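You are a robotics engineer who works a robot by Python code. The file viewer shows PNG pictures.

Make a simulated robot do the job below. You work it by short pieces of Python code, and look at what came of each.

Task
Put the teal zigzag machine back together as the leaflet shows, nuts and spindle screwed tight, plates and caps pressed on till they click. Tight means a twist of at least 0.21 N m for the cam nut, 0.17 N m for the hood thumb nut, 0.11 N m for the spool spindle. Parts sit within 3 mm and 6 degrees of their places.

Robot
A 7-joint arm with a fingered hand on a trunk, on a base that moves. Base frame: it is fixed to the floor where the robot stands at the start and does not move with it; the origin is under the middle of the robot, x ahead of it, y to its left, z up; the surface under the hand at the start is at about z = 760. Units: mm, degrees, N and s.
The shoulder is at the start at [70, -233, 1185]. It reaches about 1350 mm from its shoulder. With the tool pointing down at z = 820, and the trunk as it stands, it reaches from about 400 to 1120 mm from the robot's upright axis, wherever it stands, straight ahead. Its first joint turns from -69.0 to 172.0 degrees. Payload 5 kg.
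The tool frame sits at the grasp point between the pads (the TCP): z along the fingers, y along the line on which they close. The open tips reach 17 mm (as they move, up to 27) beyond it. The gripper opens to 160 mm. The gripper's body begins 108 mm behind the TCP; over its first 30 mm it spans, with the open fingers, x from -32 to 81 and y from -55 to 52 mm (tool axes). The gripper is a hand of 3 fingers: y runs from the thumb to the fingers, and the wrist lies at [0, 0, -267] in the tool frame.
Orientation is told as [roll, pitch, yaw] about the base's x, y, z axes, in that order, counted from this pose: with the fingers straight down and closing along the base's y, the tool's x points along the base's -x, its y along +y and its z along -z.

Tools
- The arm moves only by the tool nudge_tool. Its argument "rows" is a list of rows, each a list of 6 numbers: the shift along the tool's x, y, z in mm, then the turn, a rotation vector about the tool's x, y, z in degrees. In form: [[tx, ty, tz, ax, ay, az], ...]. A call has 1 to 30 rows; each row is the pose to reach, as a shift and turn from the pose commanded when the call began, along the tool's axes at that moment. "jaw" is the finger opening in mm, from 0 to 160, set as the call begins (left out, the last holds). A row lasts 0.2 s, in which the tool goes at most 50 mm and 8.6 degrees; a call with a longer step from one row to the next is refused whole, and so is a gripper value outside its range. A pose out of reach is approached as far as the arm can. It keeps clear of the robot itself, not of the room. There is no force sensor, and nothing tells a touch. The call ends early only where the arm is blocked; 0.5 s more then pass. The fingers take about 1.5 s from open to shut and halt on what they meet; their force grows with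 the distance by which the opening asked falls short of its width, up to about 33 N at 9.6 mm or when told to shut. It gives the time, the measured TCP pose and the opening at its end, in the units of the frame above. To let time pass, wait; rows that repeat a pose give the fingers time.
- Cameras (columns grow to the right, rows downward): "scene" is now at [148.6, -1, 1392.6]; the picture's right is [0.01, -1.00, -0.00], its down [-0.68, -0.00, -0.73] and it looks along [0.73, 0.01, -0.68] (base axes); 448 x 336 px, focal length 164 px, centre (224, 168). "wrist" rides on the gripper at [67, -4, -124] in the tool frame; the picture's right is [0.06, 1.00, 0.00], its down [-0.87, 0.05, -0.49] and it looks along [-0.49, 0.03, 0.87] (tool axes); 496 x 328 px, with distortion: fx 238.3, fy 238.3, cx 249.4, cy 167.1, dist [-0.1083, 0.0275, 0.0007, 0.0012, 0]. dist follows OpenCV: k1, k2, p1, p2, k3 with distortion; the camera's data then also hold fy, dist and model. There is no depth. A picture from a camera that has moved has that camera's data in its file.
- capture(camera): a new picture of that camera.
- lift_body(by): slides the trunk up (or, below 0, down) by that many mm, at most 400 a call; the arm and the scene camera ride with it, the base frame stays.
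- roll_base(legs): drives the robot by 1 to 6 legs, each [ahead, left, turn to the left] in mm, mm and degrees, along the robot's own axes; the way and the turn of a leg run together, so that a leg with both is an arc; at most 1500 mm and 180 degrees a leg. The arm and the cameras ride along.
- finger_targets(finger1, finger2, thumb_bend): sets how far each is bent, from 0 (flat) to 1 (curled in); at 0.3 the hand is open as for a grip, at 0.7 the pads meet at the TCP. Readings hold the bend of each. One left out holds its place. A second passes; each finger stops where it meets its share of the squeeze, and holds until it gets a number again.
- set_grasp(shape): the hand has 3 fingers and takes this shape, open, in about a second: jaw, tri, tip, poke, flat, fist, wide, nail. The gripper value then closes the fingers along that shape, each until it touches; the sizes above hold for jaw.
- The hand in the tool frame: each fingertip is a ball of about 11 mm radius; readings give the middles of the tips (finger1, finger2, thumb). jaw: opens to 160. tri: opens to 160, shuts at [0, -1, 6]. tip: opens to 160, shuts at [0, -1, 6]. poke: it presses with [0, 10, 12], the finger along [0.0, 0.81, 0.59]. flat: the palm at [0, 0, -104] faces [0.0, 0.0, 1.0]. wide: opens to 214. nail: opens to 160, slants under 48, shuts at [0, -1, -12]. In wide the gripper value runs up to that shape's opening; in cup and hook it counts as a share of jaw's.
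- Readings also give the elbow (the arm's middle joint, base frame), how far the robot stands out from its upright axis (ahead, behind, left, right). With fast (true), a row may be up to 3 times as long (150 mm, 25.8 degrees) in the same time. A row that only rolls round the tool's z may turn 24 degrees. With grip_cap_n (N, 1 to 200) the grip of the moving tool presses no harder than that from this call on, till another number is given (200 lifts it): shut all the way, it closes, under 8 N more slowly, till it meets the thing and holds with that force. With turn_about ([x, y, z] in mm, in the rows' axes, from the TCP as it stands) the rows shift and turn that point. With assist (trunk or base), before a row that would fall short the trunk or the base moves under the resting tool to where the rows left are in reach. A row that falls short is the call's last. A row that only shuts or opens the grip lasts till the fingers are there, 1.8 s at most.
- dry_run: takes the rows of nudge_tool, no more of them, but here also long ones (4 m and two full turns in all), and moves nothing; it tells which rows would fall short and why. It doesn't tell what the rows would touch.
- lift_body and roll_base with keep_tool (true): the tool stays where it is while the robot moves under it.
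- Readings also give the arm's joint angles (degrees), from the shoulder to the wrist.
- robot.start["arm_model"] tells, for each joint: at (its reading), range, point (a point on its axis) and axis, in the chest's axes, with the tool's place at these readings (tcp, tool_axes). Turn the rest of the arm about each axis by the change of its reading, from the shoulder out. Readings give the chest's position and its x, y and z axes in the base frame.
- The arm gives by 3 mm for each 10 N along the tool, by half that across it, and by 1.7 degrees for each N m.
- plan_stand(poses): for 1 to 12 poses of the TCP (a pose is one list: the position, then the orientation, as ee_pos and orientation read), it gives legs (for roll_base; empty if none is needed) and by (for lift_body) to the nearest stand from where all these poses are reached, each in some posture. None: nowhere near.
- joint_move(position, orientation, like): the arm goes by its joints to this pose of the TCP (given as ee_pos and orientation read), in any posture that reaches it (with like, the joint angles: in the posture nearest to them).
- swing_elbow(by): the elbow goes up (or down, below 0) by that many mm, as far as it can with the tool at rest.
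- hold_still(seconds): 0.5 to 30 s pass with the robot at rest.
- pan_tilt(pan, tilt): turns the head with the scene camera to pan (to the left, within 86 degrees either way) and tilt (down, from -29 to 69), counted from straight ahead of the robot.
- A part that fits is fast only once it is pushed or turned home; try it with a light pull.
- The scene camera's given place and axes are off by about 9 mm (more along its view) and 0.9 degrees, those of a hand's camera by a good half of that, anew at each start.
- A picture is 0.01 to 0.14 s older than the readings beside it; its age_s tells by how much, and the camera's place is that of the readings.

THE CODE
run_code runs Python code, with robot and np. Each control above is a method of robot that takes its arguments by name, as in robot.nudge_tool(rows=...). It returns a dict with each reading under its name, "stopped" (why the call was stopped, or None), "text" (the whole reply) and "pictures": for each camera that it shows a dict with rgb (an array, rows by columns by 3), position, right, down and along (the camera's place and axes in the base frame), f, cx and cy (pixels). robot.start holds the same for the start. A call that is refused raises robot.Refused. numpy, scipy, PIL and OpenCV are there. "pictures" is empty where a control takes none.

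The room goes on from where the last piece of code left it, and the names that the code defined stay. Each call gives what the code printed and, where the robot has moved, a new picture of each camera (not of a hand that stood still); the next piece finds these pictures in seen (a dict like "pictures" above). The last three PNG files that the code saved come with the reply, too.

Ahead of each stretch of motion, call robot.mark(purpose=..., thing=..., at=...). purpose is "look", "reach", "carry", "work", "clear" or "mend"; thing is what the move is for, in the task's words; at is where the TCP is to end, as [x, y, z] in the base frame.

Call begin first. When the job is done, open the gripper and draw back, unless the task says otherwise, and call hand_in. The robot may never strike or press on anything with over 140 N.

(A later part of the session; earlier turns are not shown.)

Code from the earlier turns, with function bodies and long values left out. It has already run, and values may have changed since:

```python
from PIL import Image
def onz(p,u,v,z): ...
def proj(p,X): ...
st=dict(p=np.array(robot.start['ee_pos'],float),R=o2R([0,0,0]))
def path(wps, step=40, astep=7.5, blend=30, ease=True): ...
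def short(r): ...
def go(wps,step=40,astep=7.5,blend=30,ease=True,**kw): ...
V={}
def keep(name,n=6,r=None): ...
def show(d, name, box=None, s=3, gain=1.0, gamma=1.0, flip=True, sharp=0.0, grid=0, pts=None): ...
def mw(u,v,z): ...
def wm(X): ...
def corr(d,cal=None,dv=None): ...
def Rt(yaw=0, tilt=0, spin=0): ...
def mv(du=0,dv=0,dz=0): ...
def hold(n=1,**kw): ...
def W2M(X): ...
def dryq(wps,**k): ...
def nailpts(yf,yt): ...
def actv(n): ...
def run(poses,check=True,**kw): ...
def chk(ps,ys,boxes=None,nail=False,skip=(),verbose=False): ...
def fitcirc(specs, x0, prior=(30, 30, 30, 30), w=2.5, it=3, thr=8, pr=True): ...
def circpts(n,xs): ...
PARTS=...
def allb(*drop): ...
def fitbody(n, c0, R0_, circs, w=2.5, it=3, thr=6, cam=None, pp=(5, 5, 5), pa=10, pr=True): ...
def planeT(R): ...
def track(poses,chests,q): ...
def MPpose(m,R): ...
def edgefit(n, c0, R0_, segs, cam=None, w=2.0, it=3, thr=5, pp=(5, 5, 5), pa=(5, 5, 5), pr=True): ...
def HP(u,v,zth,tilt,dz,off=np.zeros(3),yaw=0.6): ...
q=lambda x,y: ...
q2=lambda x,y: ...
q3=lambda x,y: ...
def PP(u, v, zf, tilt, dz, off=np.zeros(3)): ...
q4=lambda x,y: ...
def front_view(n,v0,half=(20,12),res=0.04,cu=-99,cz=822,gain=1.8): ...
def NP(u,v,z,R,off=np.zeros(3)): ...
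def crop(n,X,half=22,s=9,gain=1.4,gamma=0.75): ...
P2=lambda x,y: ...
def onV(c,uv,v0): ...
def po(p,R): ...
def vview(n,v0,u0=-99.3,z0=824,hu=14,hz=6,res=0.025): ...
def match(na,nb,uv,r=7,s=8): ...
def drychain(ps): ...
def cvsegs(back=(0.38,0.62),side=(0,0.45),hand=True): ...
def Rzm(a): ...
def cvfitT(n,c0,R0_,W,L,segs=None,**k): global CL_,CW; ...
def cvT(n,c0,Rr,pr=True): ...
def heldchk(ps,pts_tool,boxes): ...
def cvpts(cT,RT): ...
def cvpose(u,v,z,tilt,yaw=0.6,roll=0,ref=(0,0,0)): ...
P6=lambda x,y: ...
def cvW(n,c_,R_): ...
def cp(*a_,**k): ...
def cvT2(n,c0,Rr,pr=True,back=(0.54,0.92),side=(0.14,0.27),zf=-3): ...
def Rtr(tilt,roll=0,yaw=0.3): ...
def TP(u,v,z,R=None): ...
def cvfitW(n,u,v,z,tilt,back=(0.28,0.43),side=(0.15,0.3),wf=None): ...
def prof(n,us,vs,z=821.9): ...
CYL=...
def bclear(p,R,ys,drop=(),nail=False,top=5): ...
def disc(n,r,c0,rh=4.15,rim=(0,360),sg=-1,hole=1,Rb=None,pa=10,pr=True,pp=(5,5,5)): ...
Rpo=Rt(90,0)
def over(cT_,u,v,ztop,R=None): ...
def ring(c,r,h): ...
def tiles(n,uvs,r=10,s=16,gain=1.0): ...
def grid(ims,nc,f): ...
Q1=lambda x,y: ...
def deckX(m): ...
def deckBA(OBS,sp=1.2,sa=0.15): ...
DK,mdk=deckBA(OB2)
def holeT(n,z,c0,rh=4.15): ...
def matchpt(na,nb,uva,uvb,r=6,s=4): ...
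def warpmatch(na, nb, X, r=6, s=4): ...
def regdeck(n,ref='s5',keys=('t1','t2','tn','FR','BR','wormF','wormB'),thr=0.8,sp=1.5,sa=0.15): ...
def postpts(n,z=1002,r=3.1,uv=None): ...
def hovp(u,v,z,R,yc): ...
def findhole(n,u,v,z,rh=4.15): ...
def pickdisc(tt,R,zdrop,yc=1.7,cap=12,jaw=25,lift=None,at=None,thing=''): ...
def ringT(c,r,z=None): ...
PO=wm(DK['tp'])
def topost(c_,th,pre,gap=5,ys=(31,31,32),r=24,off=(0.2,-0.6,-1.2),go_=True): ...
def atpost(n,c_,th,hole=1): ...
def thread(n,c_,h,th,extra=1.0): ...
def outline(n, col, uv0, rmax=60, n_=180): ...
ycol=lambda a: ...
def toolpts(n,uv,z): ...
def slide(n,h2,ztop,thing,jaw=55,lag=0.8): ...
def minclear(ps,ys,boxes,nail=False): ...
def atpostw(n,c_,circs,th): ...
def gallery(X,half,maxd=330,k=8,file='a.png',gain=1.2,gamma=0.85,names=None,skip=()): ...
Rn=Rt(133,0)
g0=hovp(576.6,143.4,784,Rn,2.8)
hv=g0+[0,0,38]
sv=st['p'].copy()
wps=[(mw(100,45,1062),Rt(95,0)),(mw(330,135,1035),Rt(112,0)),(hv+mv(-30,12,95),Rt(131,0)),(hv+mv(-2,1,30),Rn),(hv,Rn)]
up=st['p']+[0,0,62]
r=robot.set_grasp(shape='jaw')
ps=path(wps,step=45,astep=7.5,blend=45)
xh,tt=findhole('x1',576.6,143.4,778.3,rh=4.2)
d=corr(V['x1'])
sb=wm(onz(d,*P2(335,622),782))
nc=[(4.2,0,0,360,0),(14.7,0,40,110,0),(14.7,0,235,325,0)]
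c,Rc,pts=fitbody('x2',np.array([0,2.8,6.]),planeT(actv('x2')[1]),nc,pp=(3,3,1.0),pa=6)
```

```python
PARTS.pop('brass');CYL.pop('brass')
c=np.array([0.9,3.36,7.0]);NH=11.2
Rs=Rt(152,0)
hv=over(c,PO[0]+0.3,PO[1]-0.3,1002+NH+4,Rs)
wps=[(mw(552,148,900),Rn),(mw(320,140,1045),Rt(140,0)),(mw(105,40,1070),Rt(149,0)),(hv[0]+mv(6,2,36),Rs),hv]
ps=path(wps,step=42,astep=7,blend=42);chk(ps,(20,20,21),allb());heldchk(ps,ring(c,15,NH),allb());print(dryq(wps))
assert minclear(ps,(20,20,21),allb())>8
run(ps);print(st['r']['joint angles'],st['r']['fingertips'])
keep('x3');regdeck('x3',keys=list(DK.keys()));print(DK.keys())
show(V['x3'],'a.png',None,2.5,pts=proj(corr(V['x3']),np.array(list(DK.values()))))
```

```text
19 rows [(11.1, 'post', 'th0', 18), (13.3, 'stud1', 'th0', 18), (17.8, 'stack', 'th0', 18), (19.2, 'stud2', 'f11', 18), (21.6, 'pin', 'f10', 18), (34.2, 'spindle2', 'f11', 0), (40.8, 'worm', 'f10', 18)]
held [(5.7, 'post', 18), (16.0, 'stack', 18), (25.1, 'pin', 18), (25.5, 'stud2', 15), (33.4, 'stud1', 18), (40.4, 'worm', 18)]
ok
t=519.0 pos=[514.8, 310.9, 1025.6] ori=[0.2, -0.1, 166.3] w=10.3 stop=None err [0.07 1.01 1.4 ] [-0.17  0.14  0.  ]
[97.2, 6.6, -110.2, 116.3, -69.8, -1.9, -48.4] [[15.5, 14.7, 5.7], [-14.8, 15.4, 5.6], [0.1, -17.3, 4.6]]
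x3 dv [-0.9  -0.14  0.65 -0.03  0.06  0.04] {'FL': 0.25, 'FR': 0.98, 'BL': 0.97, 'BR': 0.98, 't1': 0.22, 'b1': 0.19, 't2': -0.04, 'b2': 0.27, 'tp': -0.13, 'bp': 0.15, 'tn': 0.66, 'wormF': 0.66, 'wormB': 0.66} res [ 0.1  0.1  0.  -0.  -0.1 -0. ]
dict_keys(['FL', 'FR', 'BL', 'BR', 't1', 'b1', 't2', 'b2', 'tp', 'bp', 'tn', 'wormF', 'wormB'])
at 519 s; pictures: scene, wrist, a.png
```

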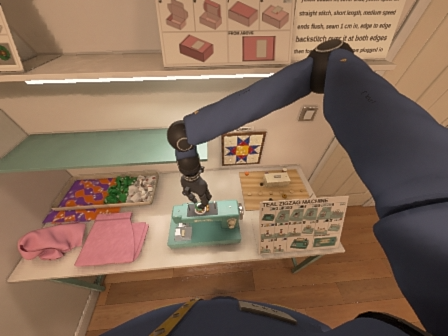

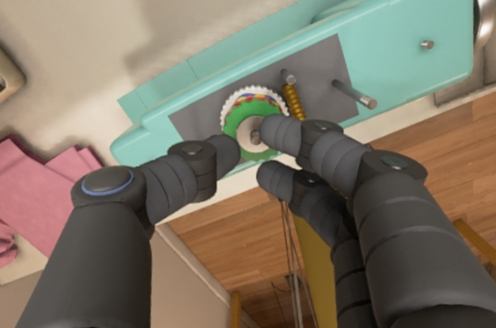

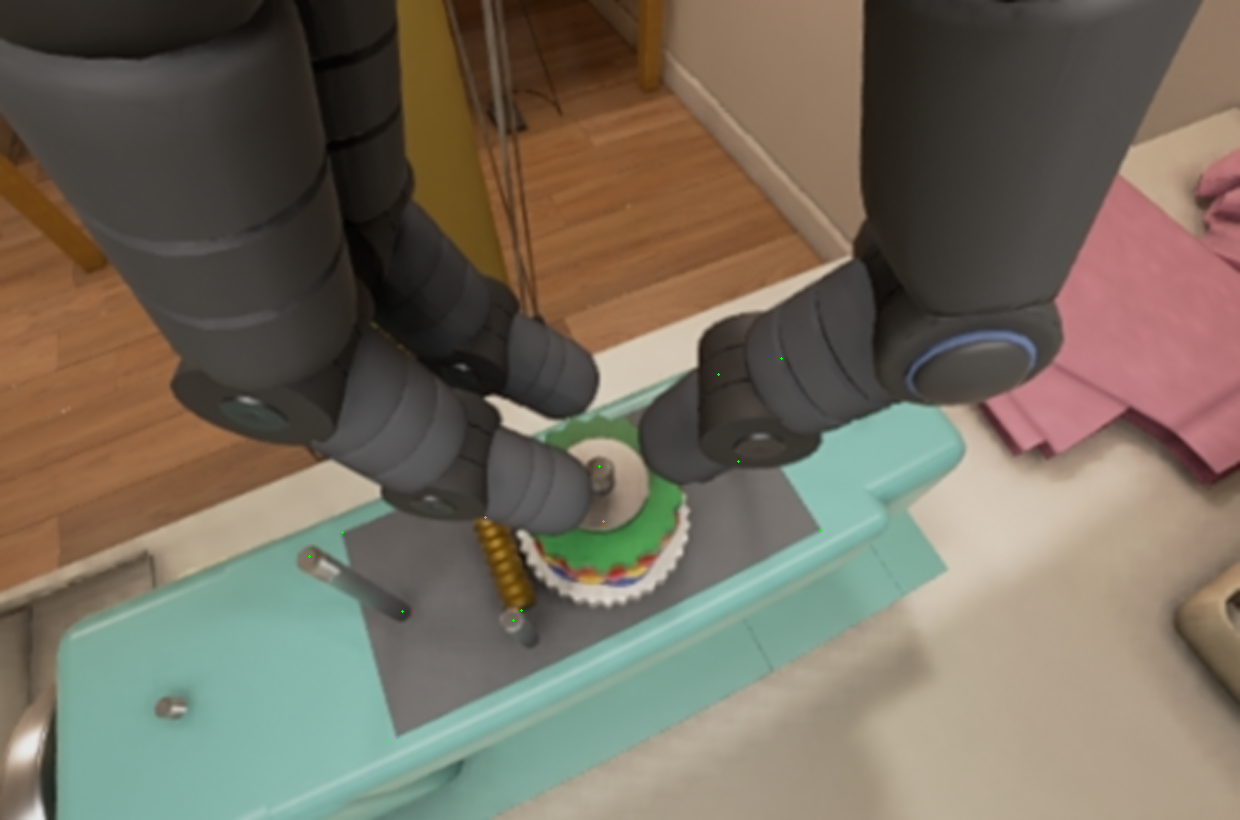

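```python
ps_=[robot.capture(camera='scene')['pictures']['scene'] for i in range(10)]
S1=dict(ps_[-1]);S1['f32']=np.mean([p_['rgb'].astype(np.float32) for p_ in ps_],0)
show(S1,'a.png',(225,150,365,270),9,flip=False,sharp=0.8)
show(S1,'b.png',None,3,flip=False,sharp=0.6)
```

```text
at 519 s; pictures: a.png, b.png
```

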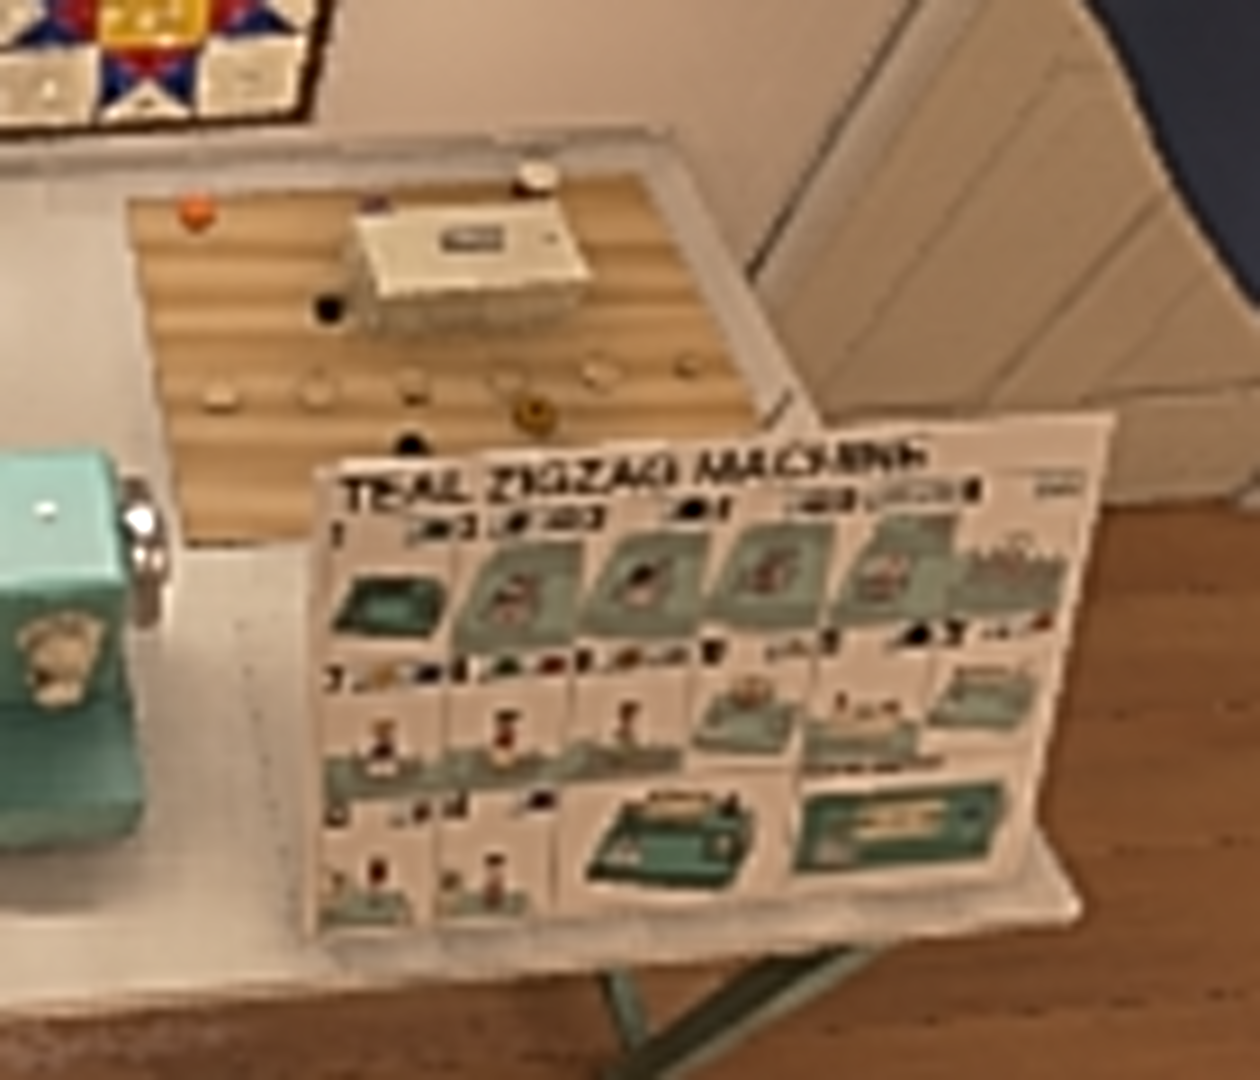

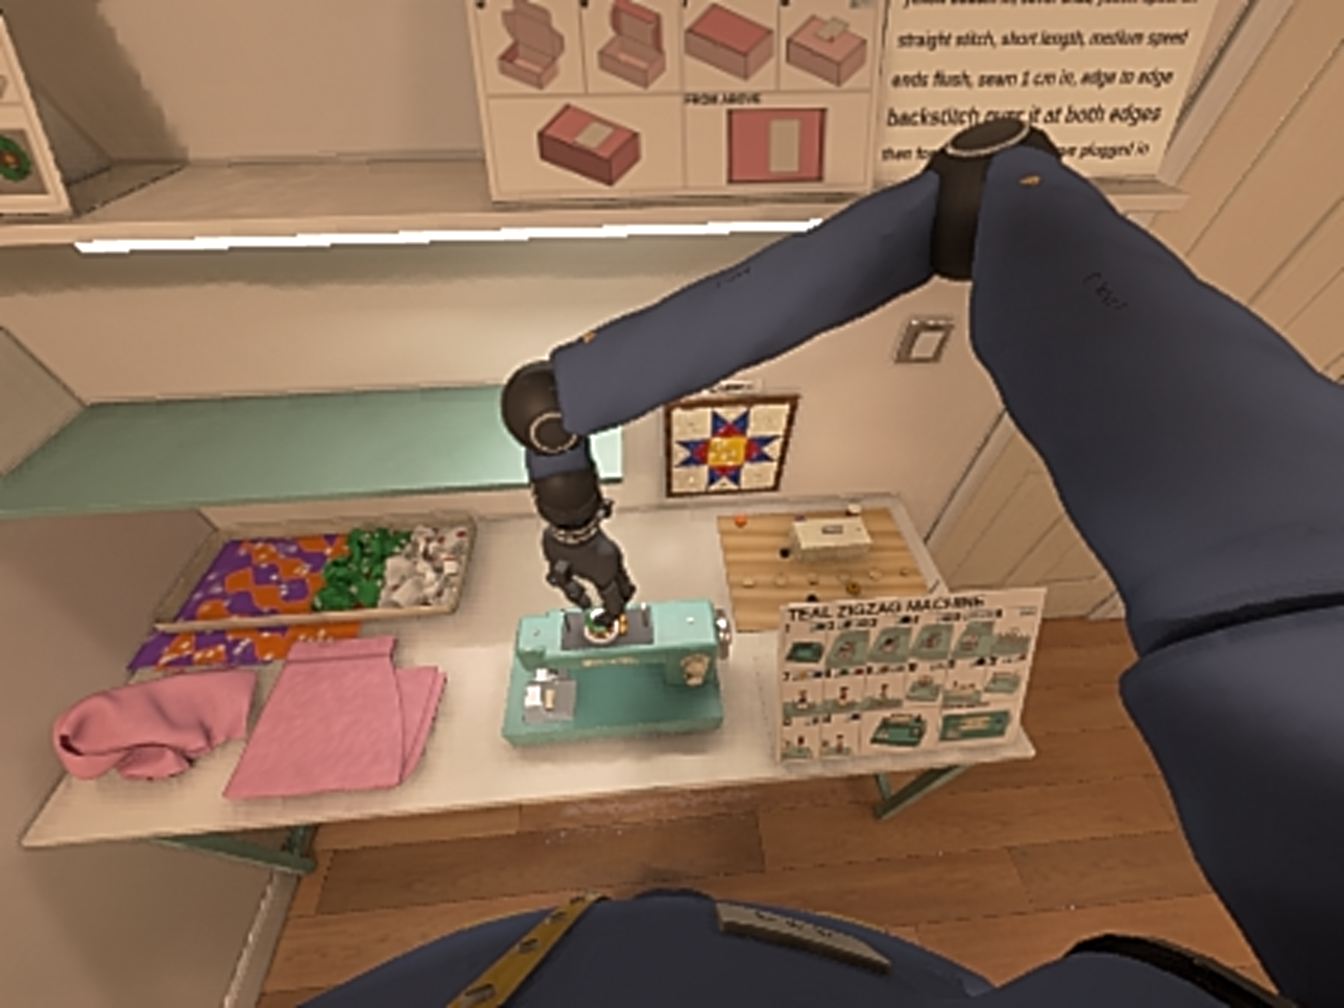

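```python
CYL['ped4']=(435,196,14.5,775.2)
for yaw in range(165,211,10):
    R=Rt(yaw,0);p=hovp(521,161,768,R,1.5);print(yaw,bclear(p,R,(28,28,30),nail=True,top=4),dryq([(p,R)]))
for zt in (1012,1002):
    out=[]
    for yaw in range(30,171,10):
        R=Rt(yaw,0);p=mw(PO[0],PO[1],zt-12)-R@np.array([0,2,0]);P_,r_,nm=nailpts(21,24);m=W2M(p+P_@R.T)
        dd=[]
        for (u,v,r,zz) in ((-49.85,2.23,3,1020.6),(71.9,2.9,3,1020.6)):
            dr=np.hypot(m[:,0]-u,m[:,1]-v)-r;dz=m[:,2]-zz;dd.append((np.where((dr>0)&(dz>0),np.hypot(dr,dz),np.maximum(dr,dz))-r_).min())
        out.append('%d:%.0f/%.0f'%(yaw,*dd))
    print(zt,' '.join(out))
Rn=Rt(185,0);g0=hovp(521,161,768,Rn,1.5);hv=g0+[0,0,42]
up=st['p']+[0,0,42];sv=st['p'].copy();st['p']=up
wps=[(mw(105,45,1070),Rt(156,0)),(mw(330,140,1035),Rt(168,0)),(hv+mv(-18,2,85),Rt(183,0)),(hv,Rn)]
ps=path(wps,step=45,astep=7.5,blend=45);st['p']=sv
chk(ps,(28,28,30),allb(),nail=True);chk(ps[:7],(91,91,92),allb());chk([(up,Rs)],(91,91,92),allb());print(dryq([(up,Rs)]+wps))
```

```text
165 [(1.8, 'ped', 'f20'), (3.6, 'ped2', 'th0'), (9.0, 'ped3', 'f10'), (12.9, 'ped4', 'th1')] ok
175 [(3.5, 'ped3', 'f11'), (6.7, 'ped', 'f20'), (8.5, 'ped2', 'th0'), (17.2, 'ped4', 'th1')] ok
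185 [(1.2, 'ped3', 'f10'), (11.7, 'ped', 'f20'), (13.2, 'ped2', 'th0'), (22.1, 'nut1', 'th1')] ok
195 [(0.9, 'ped3', 'f10'), (13.6, 'ped2', 'f10'), (16.5, 'ped', 'f20'), (20.7, 'nut1', 'th1')] ok
205 [(1.3, 'ped3', 'f11'), (8.9, 'ped2', 'f10'), (12.8, 'ped', 'th0'), (22.9, 'hood', 'f12')] ok
1012 30:-3/19 40:5/28 50:12/37 60:17/45 70:21/50 80:24/49 90:28/45 100:33/41 110:34/38 120:30/32 130:25/24 140:18/17 150:11/10 160:2/6 170:-7/6
1002 30:-3/18 40:5/28 50:12/37 60:17/45 70:21/50 80:24/49 90:28/45 100:33/41 110:34/38 120:30/32 130:25/24 140:18/16 150:11/8 160:2/1 170:-7/1
16 rows [(44.3, 'board', 'th0', 15), (46.6, 'nut1', 'th1', 15), (47.9, 'stud2', 'f20', 1), (48.6, 'hood', 'f11', 15), (50.3, 'table', 'th0', 15), (54.0, 'spindle2', 'f22', 15), (59.6, 'stud1', 'th0', 0)]
7 rows [(42.9, 'stud2', 'f10', 0), (49.9, 'stud1', 'th0', 0), (51.8, 'leaflet', 'f20', 4), (67.0, 'sp', 'f10', 1), (72.7, 'stack', 'th0', 1), (73.9, 'post', 'th0', 1), (78.3, 'pin', 'th0', 2)]
1 rows [(36.6, 'stud2', 'f10', 0), (50.0, 'stud1', 'th0', 0), (79.3, 'stack', 'f20', 0), (84.1, 'sp', 'f10', 0), (86.5, 'pin', 'f10', 0), (88.8, 'post', 'f20', 0), (92.3, 'worm', 'f10', 0)]
ok
at 519 s; pictures: scene, wrist
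```

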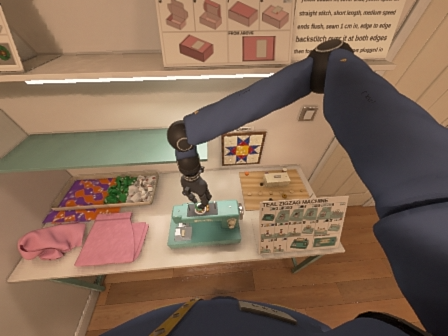

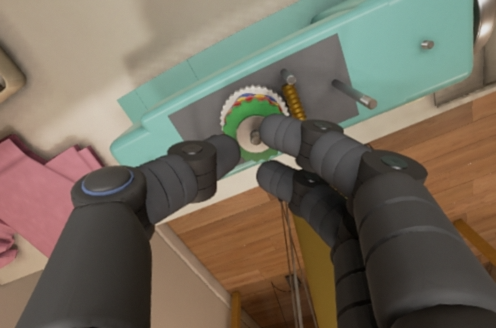

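```python
Rn=Rt(177,0);g0=hovp(521,161,768,Rn,1.5);hv=g0+[0,0,40]
robot.mark(purpose='mend',thing='cam nut',at=list(g0))
go([(st['p']+[0,0,32],Rs)],step=35)
r=robot.set_grasp(shape='nail');print(short(r))
wps=[(mw(105,45,1066),Rt(155,0)),(mw(330,140,1035),Rt(164,0)),(hv+mv(-18,2,85),Rt(176,0)),(hv,Rn)]
ps=path(wps,step=45,astep=7.5,blend=45);chk(ps[:7],(91,91,92),allb());assert minclear(ps,(29,29,31),allb(),True)>14
run(ps,jaw=38,grip_cap_n=6);print(st['r']['fingertips'],st['r']['joint angles'])
keep('x4');V['x4']['dv']=np.zeros(6)
show(V['x4'],'a.png',None,2.5,gain=1.2)
```

```text
t=519.7 pos=[515.1, 312.0, 1058.4] ori=[0.1, 0.1, 166.3] w=10.3 stop=None err [0.37 2.11 2.2 ] [-0.12 -0.07 -0.  ]
t=520.6 pos=[515.2, 313.0, 1057.3] ori=[0.2, 0.0, 166.3] w=158.8 stop=None
7 rows [(37.1, 'stud2', 'f10', 0), (45.1, 'stud1', 'th0', 0), (48.6, 'leaflet', 'f20', 4), (60.6, 'sp', 'f10', 1), (67.0, 'stack', 'th0', 0), (69.9, 'post', 'th0', 1), (75.7, 'pin', 'th0', 2)]
t=524.3 pos=[794.0, -158.0, 809.4] ori=[0.2, 0.0, -168.9] w=38.4 stop=None err [-2.85 -2.71  1.4 ] [-0.2  -0.04 -0.2 ]
[[15.2, 29.7, -12.1], [-15.6, 29.4, -12.7], [-0.1, -30.7, -13.0]] [85.2, 46.3, -122.5, 91.6, -54.3, -4.7, -136.3]
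at 524 s; pictures: scene, wrist, a.png
```

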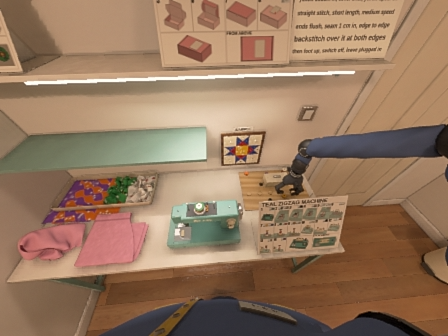

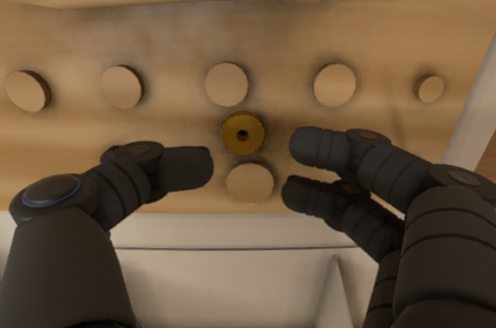

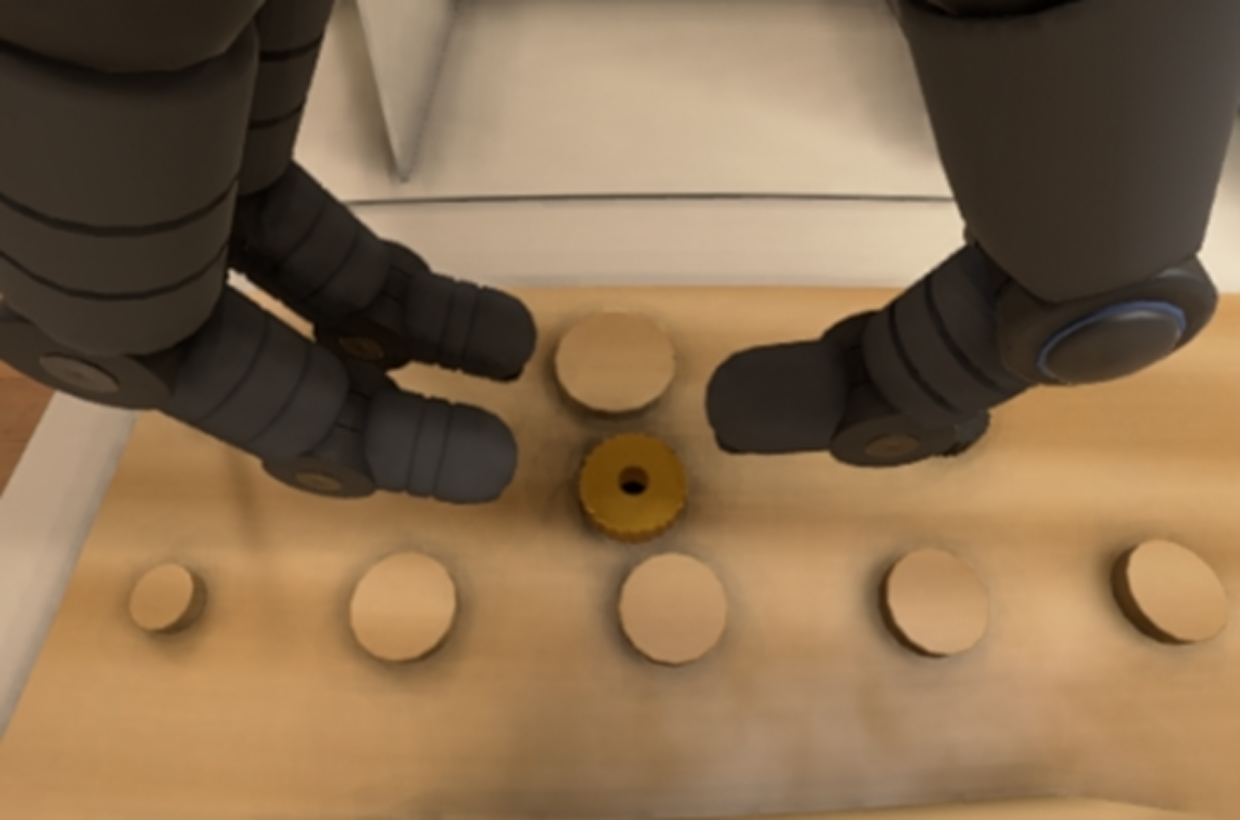

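```python
d=corr(V['x4']);g=wm(onz(d,*P2(633,480),778.3));print(g)
xh,tt=findhole('x4',g[0],g[1],778.3,rh=4.2)
xo=fitcirc({'x4':(0,360,0)},[g[0],g[1],778.3,14.6],prior=(1,1,0.001,1))
p,R=actv('x4');tt=R.T@(mw(xo[0],xo[1],778.3)-p);print(tt)
for nm,(x,y),r in (('ped2',(673,608),14.5),('ped3',(403,606),14.5),('ped',(615,361),17),('ped4',(940,602),14.5)):
    g_=wm(onz(d,*P2(x,y),775.2));f_=fitcirc({'x4':(0,360,0)},[g_[0],g_[1],775.2,r],prior=(3,3,0.001,2));CYL[nm]=(f_[0],f_[1],f_[3],775.2)
Image.fromarray(np.hstack([crop('x1',mw(577.7,142.5,777),20,gain=1.8),crop('x4',mw(xo[0],xo[1],777),20,gain=1.8),crop('u1',mw(577,144,777),20,gain=1.4)])).resize((1440,480),Image.BICUBIC).save('a.png')
for yaw in (170,175,180,185):
    R=Rt(yaw,0);p=hovp(xo[0],xo[1],768,R,1.5);print(yaw,bclear(p,R,(29,29,31),nail=True,top=3),bclear(p,R,(20,20,24),nail=True,top=2))
```

```text
[518.28 161.   778.3 ]
circle [518.28 160.96 778.3    4.14] D=8.3 n [72] rms px 0.08
in tool [ 1.61 -4.34 29.55]
circle [518.44 161.29 778.3   14.52] D=29.0 n [72] rms px 0.38
[ 1.94 -4.2  29.55]
circle [508.57 194.04 775.2   13.51] D=27.0 n [72] rms px 0.18
circle [577.66 194.23 775.2   13.55] D=27.1 n [72] rms px 0.14
circle [523.29 119.26 775.2   18.51] D=37.0 n [59] rms px 0.20
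circle [439.26 194.1  775.2   13.42] D=26.8 n [57] rms px 0.29
170 [(2.2, 'ped', 'f20'), (7.6, 'ped3', 'f11'), (9.3, 'ped4', 'th1')] [(-0.9, 'ped', 'f20'), (7.3, 'ped2', 'th0')]
175 [(4.5, 'ped3', 'f11'), (4.8, 'ped', 'f20'), (12.1, 'ped4', 'th1')] [(0.8, 'ped', 'f20'), (6.3, 'ped3', 'f11')]
180 [(2.4, 'ped3', 'f11'), (7.3, 'ped', 'f20'), (14.8, 'ped2', 'th0')] [(2.6, 'ped', 'f20'), (4.7, 'ped3', 'f11')]
185 [(1.4, 'ped3', 'f11'), (9.9, 'ped', 'f20'), (15.9, 'ped2', 'f10')] [(3.8, 'ped3', 'f11'), (4.5, 'ped', 'f20')]
at 524 s; pictures: a.png
```

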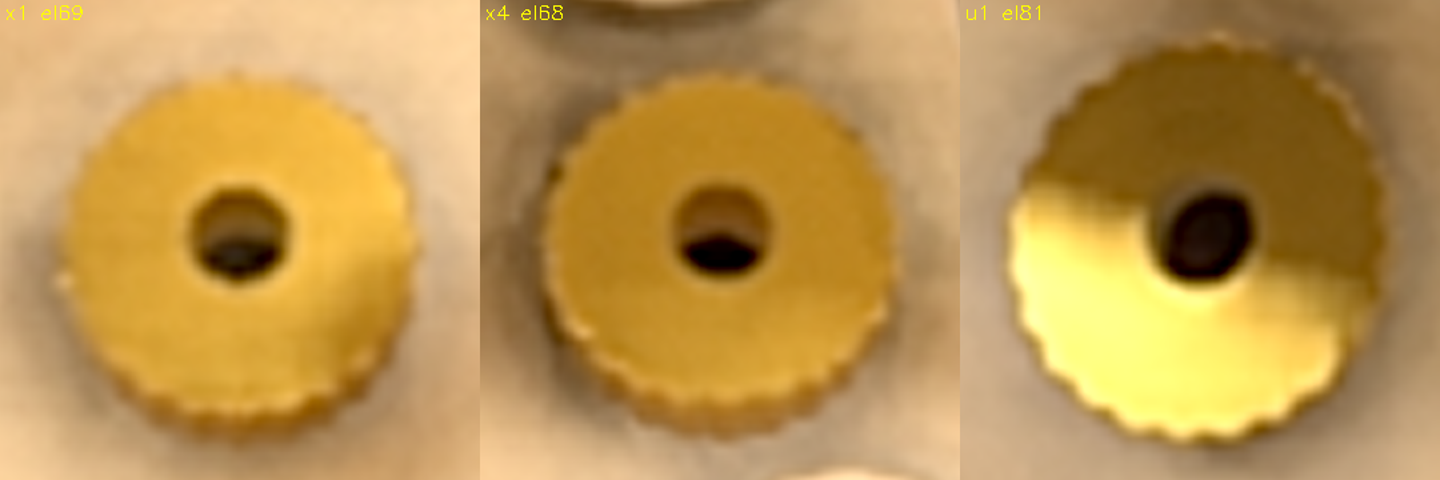

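```python
p,R=actv('x4');pm=0.5*(p+V['x4']['meas'][0]);nut=pm+R@np.array([1.1,-4.15,31.5]);print(wm(nut))
Rn=Rt(180,0);tg=nut-Rn@np.array([0,1.3,0])+[0.8,0.6,0];tg[2]=767.0
print(bclear(tg+[-0.8,-0.6,1],Rn,(29,29,31),nail=True,top=3))
run([(np.r_[tg[:2]*f+st['p'][:2]*(1-f),z],Rn) for f,z in ((0.7,799),(1,785),(1,773),(1,767))]);print(st['r']['fingertips'])
keep('x5');V['x5']['dv']=np.zeros(6)
nc=[(4.2,0,0,360,0),(14.7,0,40,140,0),(14.7,0,215,325,0)]
c,Rc,pts=fitbody('x5',np.array([0,1.5,-9.5]),planeT(actv('x5')[1]),nc,pp=(3,3,1.0),pa=0.1,w=4)
show(V['x5'],'a.png',(185,105,325,235),7,gain=1.5,gamma=0.85,sharp=0.4,pts=pts)
```

```text
[517.93 159.72 777.12]
[(3.1, 'ped3', 'f11'), (6.0, 'ped', 'f20'), (16.2, 'ped2', 'th0')]
t=526.1 pos=[794.4, -153.8, 768.7] ori=[0.1, -0.2, -165.8] w=38.4 stop=None err [-1.22 -1.56  1.7 ] [-0.15  0.17 -0.1 ]
[[15.2, 29.7, -12.1], [-15.6, 29.4, -12.7], [-0.1, -30.7, -13.0]]
x5 d [ 0.86 -0.88  1.16 -0.02 -0.01] n [36, 25, 25] res [-0.13, 0.15, -0.07] c [  0.88   0.64 -10.66] axis [-0.  0. -1.]
at 526 s; pictures: scene, wrist, a.png
```

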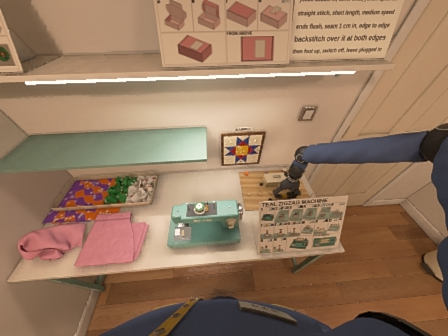

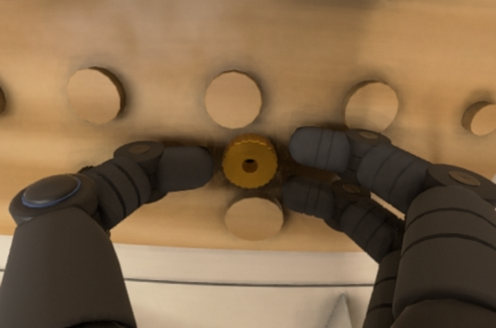

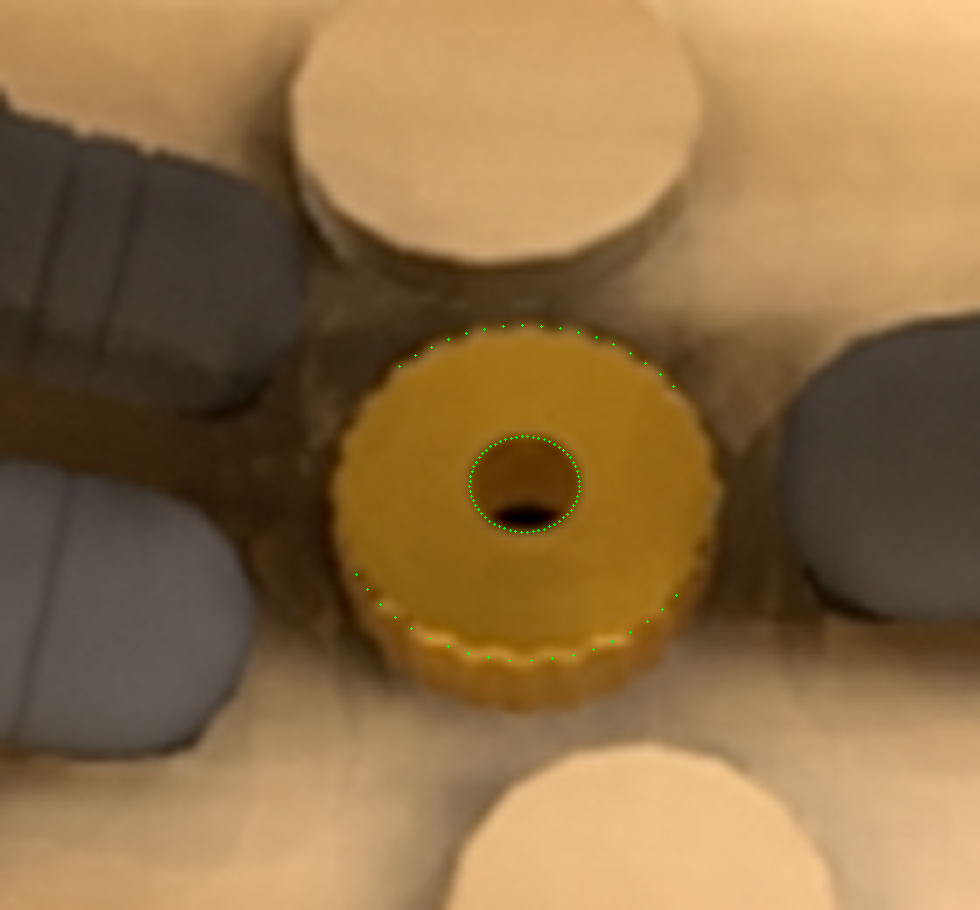

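```python
hold(2,jaw=0,grip_cap_n=8);print(st['r']['fingertips'])
robot.mark(purpose='carry',thing='cam nut',at=list(mw(2,2,1005)))
p0=st['p'].copy()
run([(p0+[0,0,z],Rn) for z in (4,10,17)]);print(st['r']['fingertips'])
keep('x6');V['x6']['dv']=np.zeros(6)
nc=[(4.2,0,0,360,0),(14.7,0,50,110,0),(14.7,0,235,320,0)]
c,Rc,pts=fitbody('x6',np.array([0.9,1.5,-9]),planeT(actv('x6')[1]),nc,pp=(3,3,4.0),pa=6,w=4)
show(V['x6'],'a.png',(195,110,315,220),8,gain=1.5,gamma=0.85,sharp=0.4,pts=pts)
```

```text
t=527.8 pos=[794.4, -153.8, 768.8] ori=[0.1, -0.2, -165.8] w=17.6 stop=None err [-1.22 -1.56  1.8 ] [-0.15  0.17 -0.1 ]
[[15.3, 18.9, -12.8], [-14.7, 17.2, -11.8], [0.4, -23.2, -12.7]]
t=528.9 pos=[793.9, -154.2, 785.6] ori=[0.1, -0.2, -165.8] w=17.0 stop=None err [-1.72 -1.96  1.6 ] [-0.15  0.17 -0.1 ]
[[15.3, 17.2, -10.3], [-14.7, 17.2, -11.8], [0.4, -23.2, -12.7]]
x6 d [ 0.38  0.92  0.67 -1.95 -1.72] n [29, 14, 22] res [-0.14, 0.07, 0.06] c [-0.02  1.12 -9.67] axis [-0.03  0.03 -1.  ]
at 529 s; pictures: scene, wrist, a.png
```

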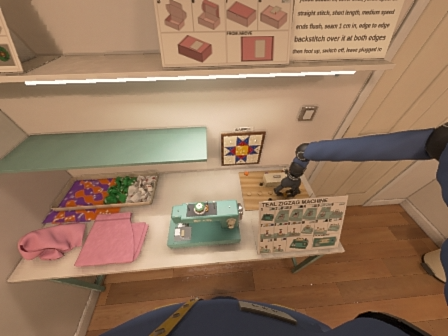

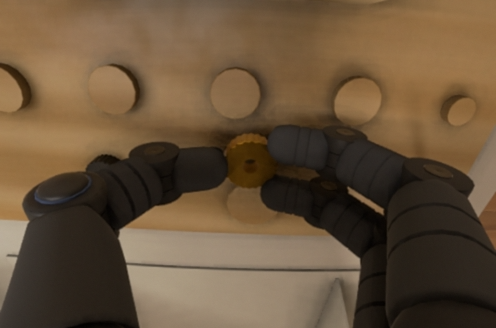

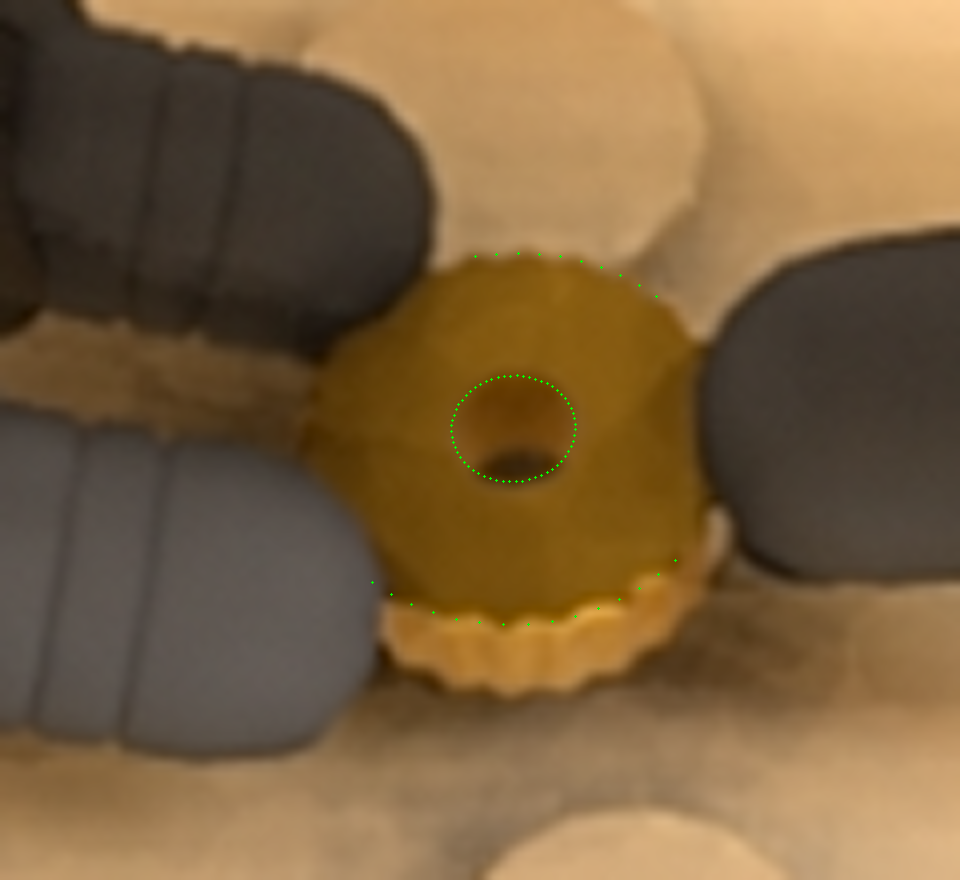

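```python
r=robot.hold_still(seconds=1.5);st['r']=r;print(short(r),r['fingertips'])
keep('x7');V['x7']['dv']=np.zeros(6)
c,Rc,pts=fitbody('x7',c,planeT(actv('x7')[1]),nc,pp=(3,3,4.0),pa=6,w=4)
show(V['x7'],'a.png',(195,110,315,220),8,gain=1.5,gamma=0.85,sharp=0.4,pts=pts)
```

```text
t=530.4 pos=[794.0, -154.3, 785.3] ori=[0.1, -0.2, -165.8] w=17.0 stop=None [[15.3, 17.2, -10.3], [-14.7, 17.2, -11.8], [0.4, -23.2, -12.7]]
x7 d [ 0.1  -0.01  0.06 -1.95 -0.84] n [26, 14, 22] res [-0.2, 0.06, 0.06] c [-0.01  1.02 -9.73] axis [-0.04  0.01 -1.  ]
at 530 s; pictures: scene, wrist, a.png
```

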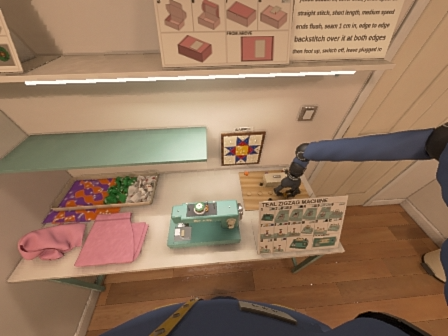

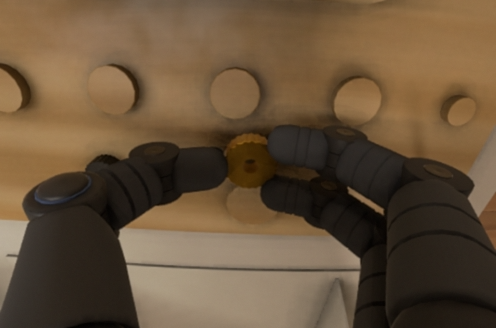

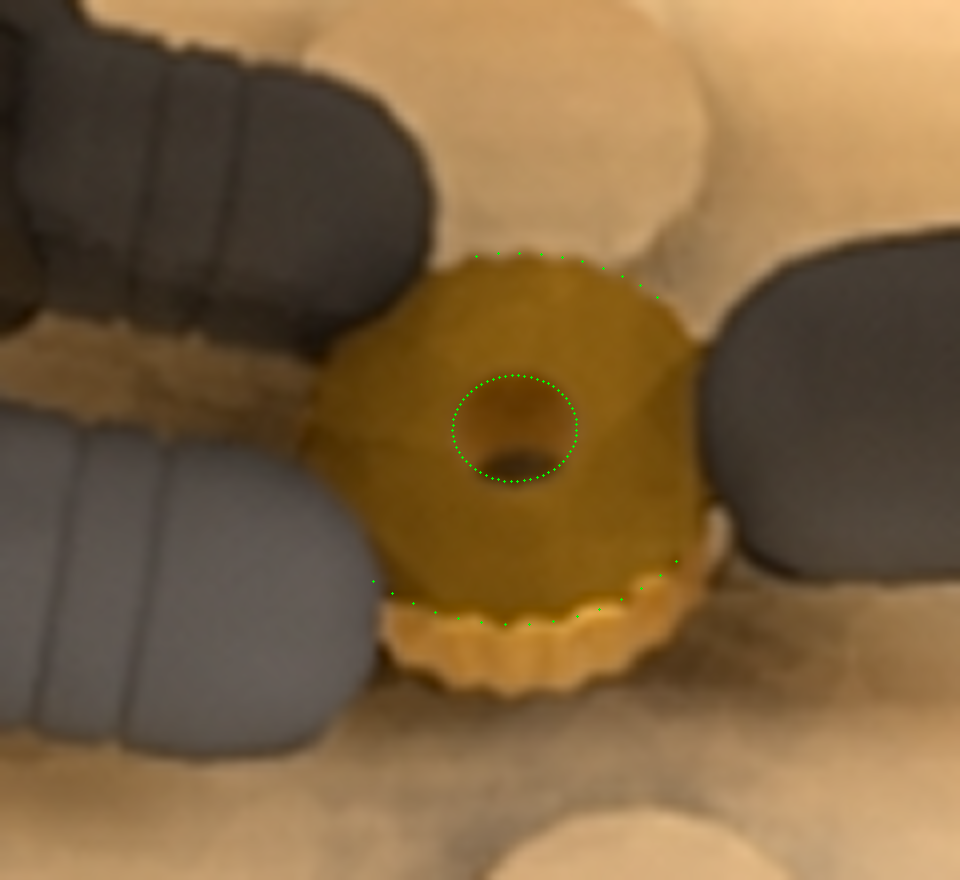

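```python
Rs=Rt(148,0)
hv=over(c,PO[0]+0.5,PO[1]-0.6,1002+NH+3.5,Rs)
wps=[(mw(505,160,850),Rt(178,0)),(mw(310,135,1030),Rt(162,0)),(mw(105,40,1056),Rt(151,0)),(hv[0]+mv(4,2,36),Rs),hv]
ps=path(wps,step=34,astep=6,blend=45)
ps=[(st['p']+0.35*(ps[0][0]-st['p']),st['R'])]+ps
chk(ps,(18,18,23),allb(),nail=True);heldchk(ps,ring(c,15,NH),allb());print(dryq(wps))
assert minclear(ps,(18,18,23),allb('post'),True)>8
run(ps);print(st['r']['joint angles'],st['r']['fingertips'])
keep('x8');regdeck('x8',ref='x3',keys=('FR','BL','BR','t2','b2','tn','wormB'))
c,Rc,pts=fitbody('x8',c,planeT(actv('x8')[1]),nc,pp=(3,3,0.5),pa=3,w=3)
p,R=actv('x8');h=wm(p+R@c);print('top',h.round(2),'bottom',wm(p+R@(c-NH*Rc[:,2])).round(2),PO)
show(V['x8'],'a.png',(195,100,315,220),8,gain=1.1,sharp=0.4,pts=np.r_[pts,postpts('x8'),circpts('x8',[(PO[0],PO[1],990,13.95)])])
```

```text
23 rows [(9.9, 'post', 'th0', 22), (10.1, 'stud1', 'th1', 22), (11.5, 'stud2', 'f11', 22), (17.3, 'stack', 'th0', 22), (22.6, 'pin', 'f10', 22), (24.6, 'board', 'th0', 0), (30.6, 'table', 'th0', 0)]
held [(5.0, 'post', 22), (15.5, 'stack', 22), (22.9, 'board', 0), (25.0, 'pin', 22), (25.0, 'stud2', 19), (28.9, 'table', 0)]
ok
t=535.8 pos=[515.0, 305.0, 1007.1] ori=[-0.3, -0.1, 162.5] w=17.0 stop=None err [ 0.11 -2.11  0.13] [0.32 0.   0.2 ]
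[96.2, 7.2, -111.4, 116.5, -68.7, -3.8, -45.1] [[14.5, 17.8, -11.6], [-14.7, 17.2, -11.8], [0.4, -23.2, -12.7]]
x8 dv [-0.91 -0.11  0.66 -0.11 -0.03  0.06] {'FR': 0.94, 'BL': 1.0, 'BR': 1.0, 't2': 0.94, 'b2': 0.99, 'tn': 0.94, 'wormB': 0.93} res [ 0.3 -0.2 -0.1  0.2 -0.   0.2 -0.2  0.3 -0.   0.  -0.1 -0.2  1.6 -1.4]
x8 d [ 0.1  -0.16  0.01  0.31 -3.13] n [36, 15, 21] res [-0.16, 0.08, 0.11] c [ 0.15  0.92 -9.73] axis [ 0.    0.05 -1.  ]
top [   4.07    2.37 1017.05] bottom [   3.52    2.64 1005.87] [   2.14    2.12 1002.02]
at 536 s; pictures: scene, wrist, a.png
```

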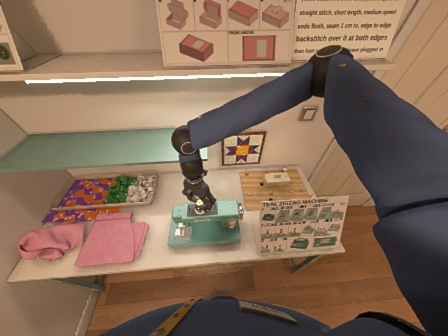

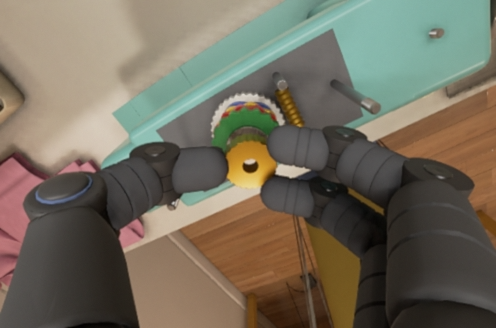

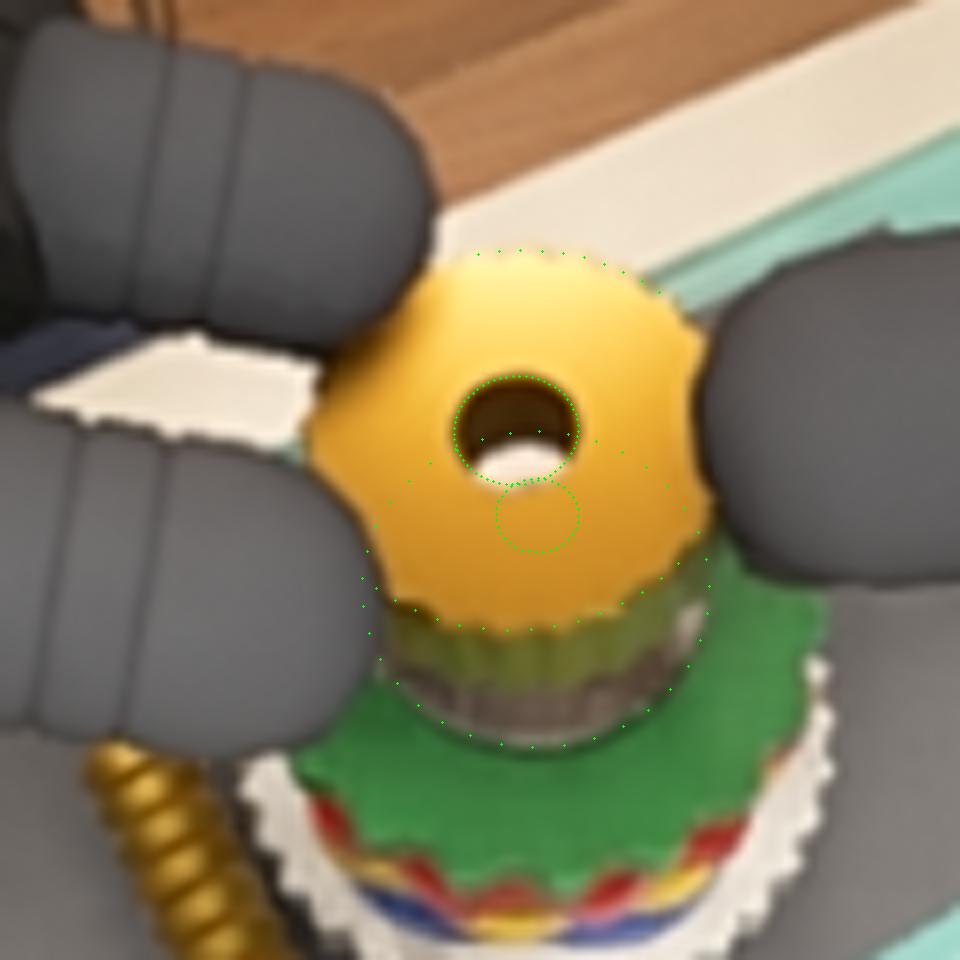

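```python
p1=st['p']+mv(-1.4,-1.1,0)
run([(p1+[0,0,-z],Rs) for z in (1.8,4.5,7.5)]);print(st['r']['fingertips'])
def nutview(n,c_,ref='x3',keys=('FR','BL','BR','t2','b2','tn'),circs=None,H=None,tgt=None,box=(195,100,315,220),pz=0.7):
    circs=circs or nc;H=H or NH
    keep(n);regdeck(n,ref=ref,keys=keys)
    c2,Rc,pts=fitbody(n,c_,planeT(actv(n)[1]),circs,pp=(3,3,pz),pa=3,w=3)
    p,R=actv(n);h=wm(p+R@c2);print('top',h.round(2),'bottom',wm(p+R@(c2-H*Rc[:,2])).round(2),'tcp',wm(p).round(1))
    show(V[n],'a.png',box,8,gain=1.1,sharp=0.4,pts=np.r_[pts[::2],postpts(n)[::2]]);return c2,h
c,h=nutview('x9',c)
```

```text
t=536.9 pos=[513.5, 308.0, 1002.5] ori=[0.1, 0.0, 162.5] w=17.1 stop=None err [ 0.03 -0.2   3.03] [-0.1   0.03  0.2 ]
[[14.5, 17.8, -11.6], [-14.7, 17.2, -11.8], [0.4, -23.2, -12.7]]
x9 dv [-1.42  0.93 -0.25  0.07  0.03 -0.06] {'FR': 1.0, 'BL': 1.0, 'BR': 1.0, 't2': 0.91, 'b2': 0.99, 'tn': 0.96} res [-0.1  0.1  0.   0.   0.   0.   0.   0.  -0.1 -0.1  0.  -0.1]
x9 d [-0.12  0.56  0.02 -1.68 -2.41] n [34, 15, 21] res [-0.22, 0.1, 0.08] c [-0.41  1.04 -9.75] axis [-0.03  0.04 -1.  ]
top [   0.7     0.48 1012.01] bottom [   0.47    1.01 1000.83] tcp [   0.1    1.4 1002.3]
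at 537 s; pictures: scene, wrist, a.png
```

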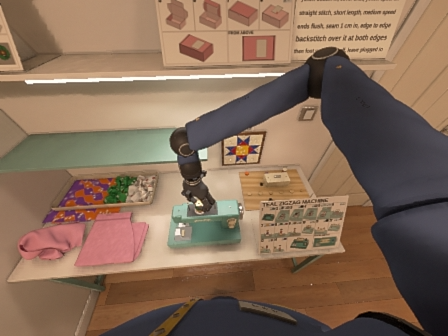

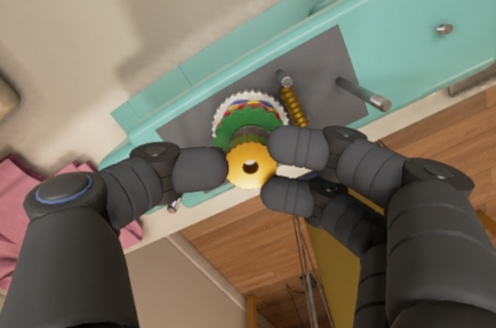

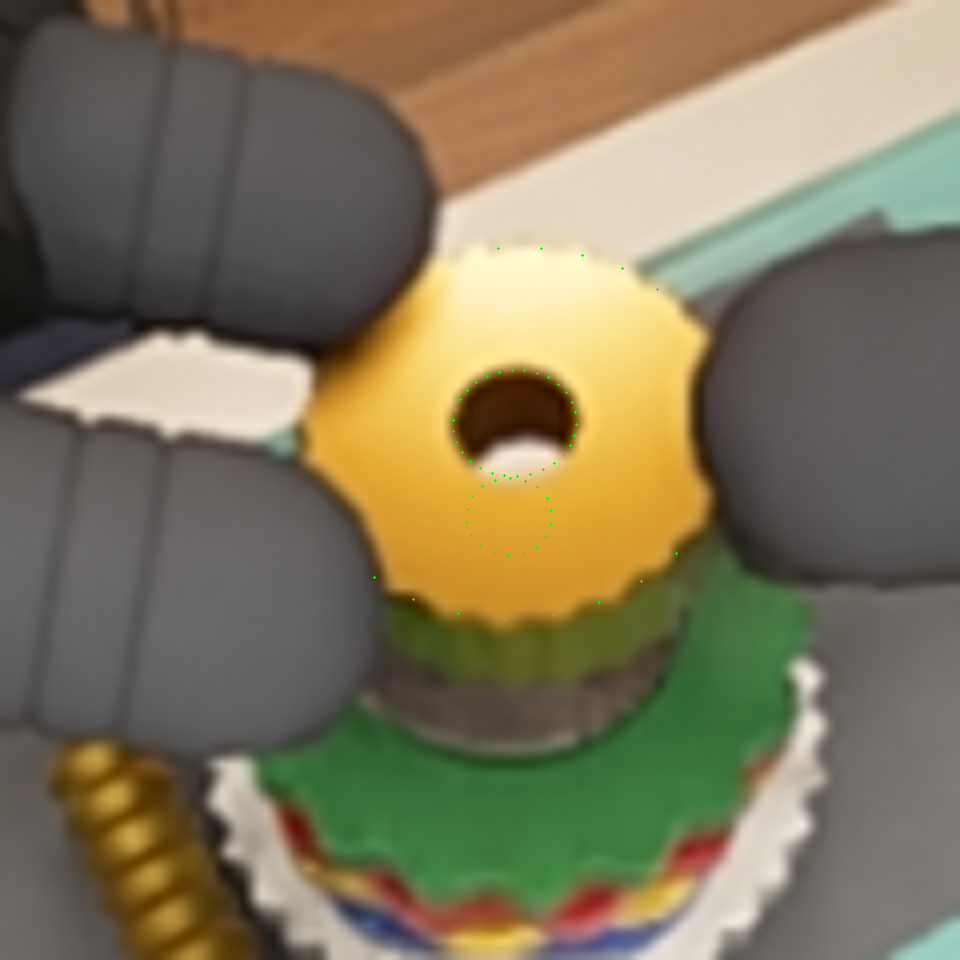

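```python
p1=st['p']+mv(1.5,1.0,0)
run([(st['p']+mv(0.7,0.5,2.4),Rs),(p1+[0,0,2.2],Rs)]);print(st['r']['fingertips'])
c,h=nutview('x10',c)
```

```text
t=537.7 pos=[515.8, 306.4, 1002.9] ori=[0.1, 0.0, 162.5] w=17.0 stop=None err [ 0.99 -0.59  1.23] [-0.1   0.03  0.2 ]
[[14.5, 17.8, -11.6], [-14.7, 17.2, -11.8], [0.4, -23.2, -12.7]]
x10 dv [-0.77  1.3   0.18 -0.07  0.08  0.03] {'FR': 0.99, 'BL': 1.0, 'BR': 1.0, 't2': 0.86, 'b2': 0.99, 'tn': 0.95} res [ 0.1  0.1 -0.   0.1  0.  -0.  -0.2  0.   0.1 -0.   0.  -0.1]
x10 d [-0.08 -0.29 -0.2  -1.71 -2.45] n [34, 15, 21] res [-0.03, 0.11, -0.05] c [-0.12  1.13 -9.55] axis [-0.03  0.04 -1.  ]
top [   2.45    2.09 1011.57] bottom [   2.22    2.62 1000.38] tcp [   1.6    2.8 1002. ]
at 538 s; pictures: scene, wrist, a.png
```

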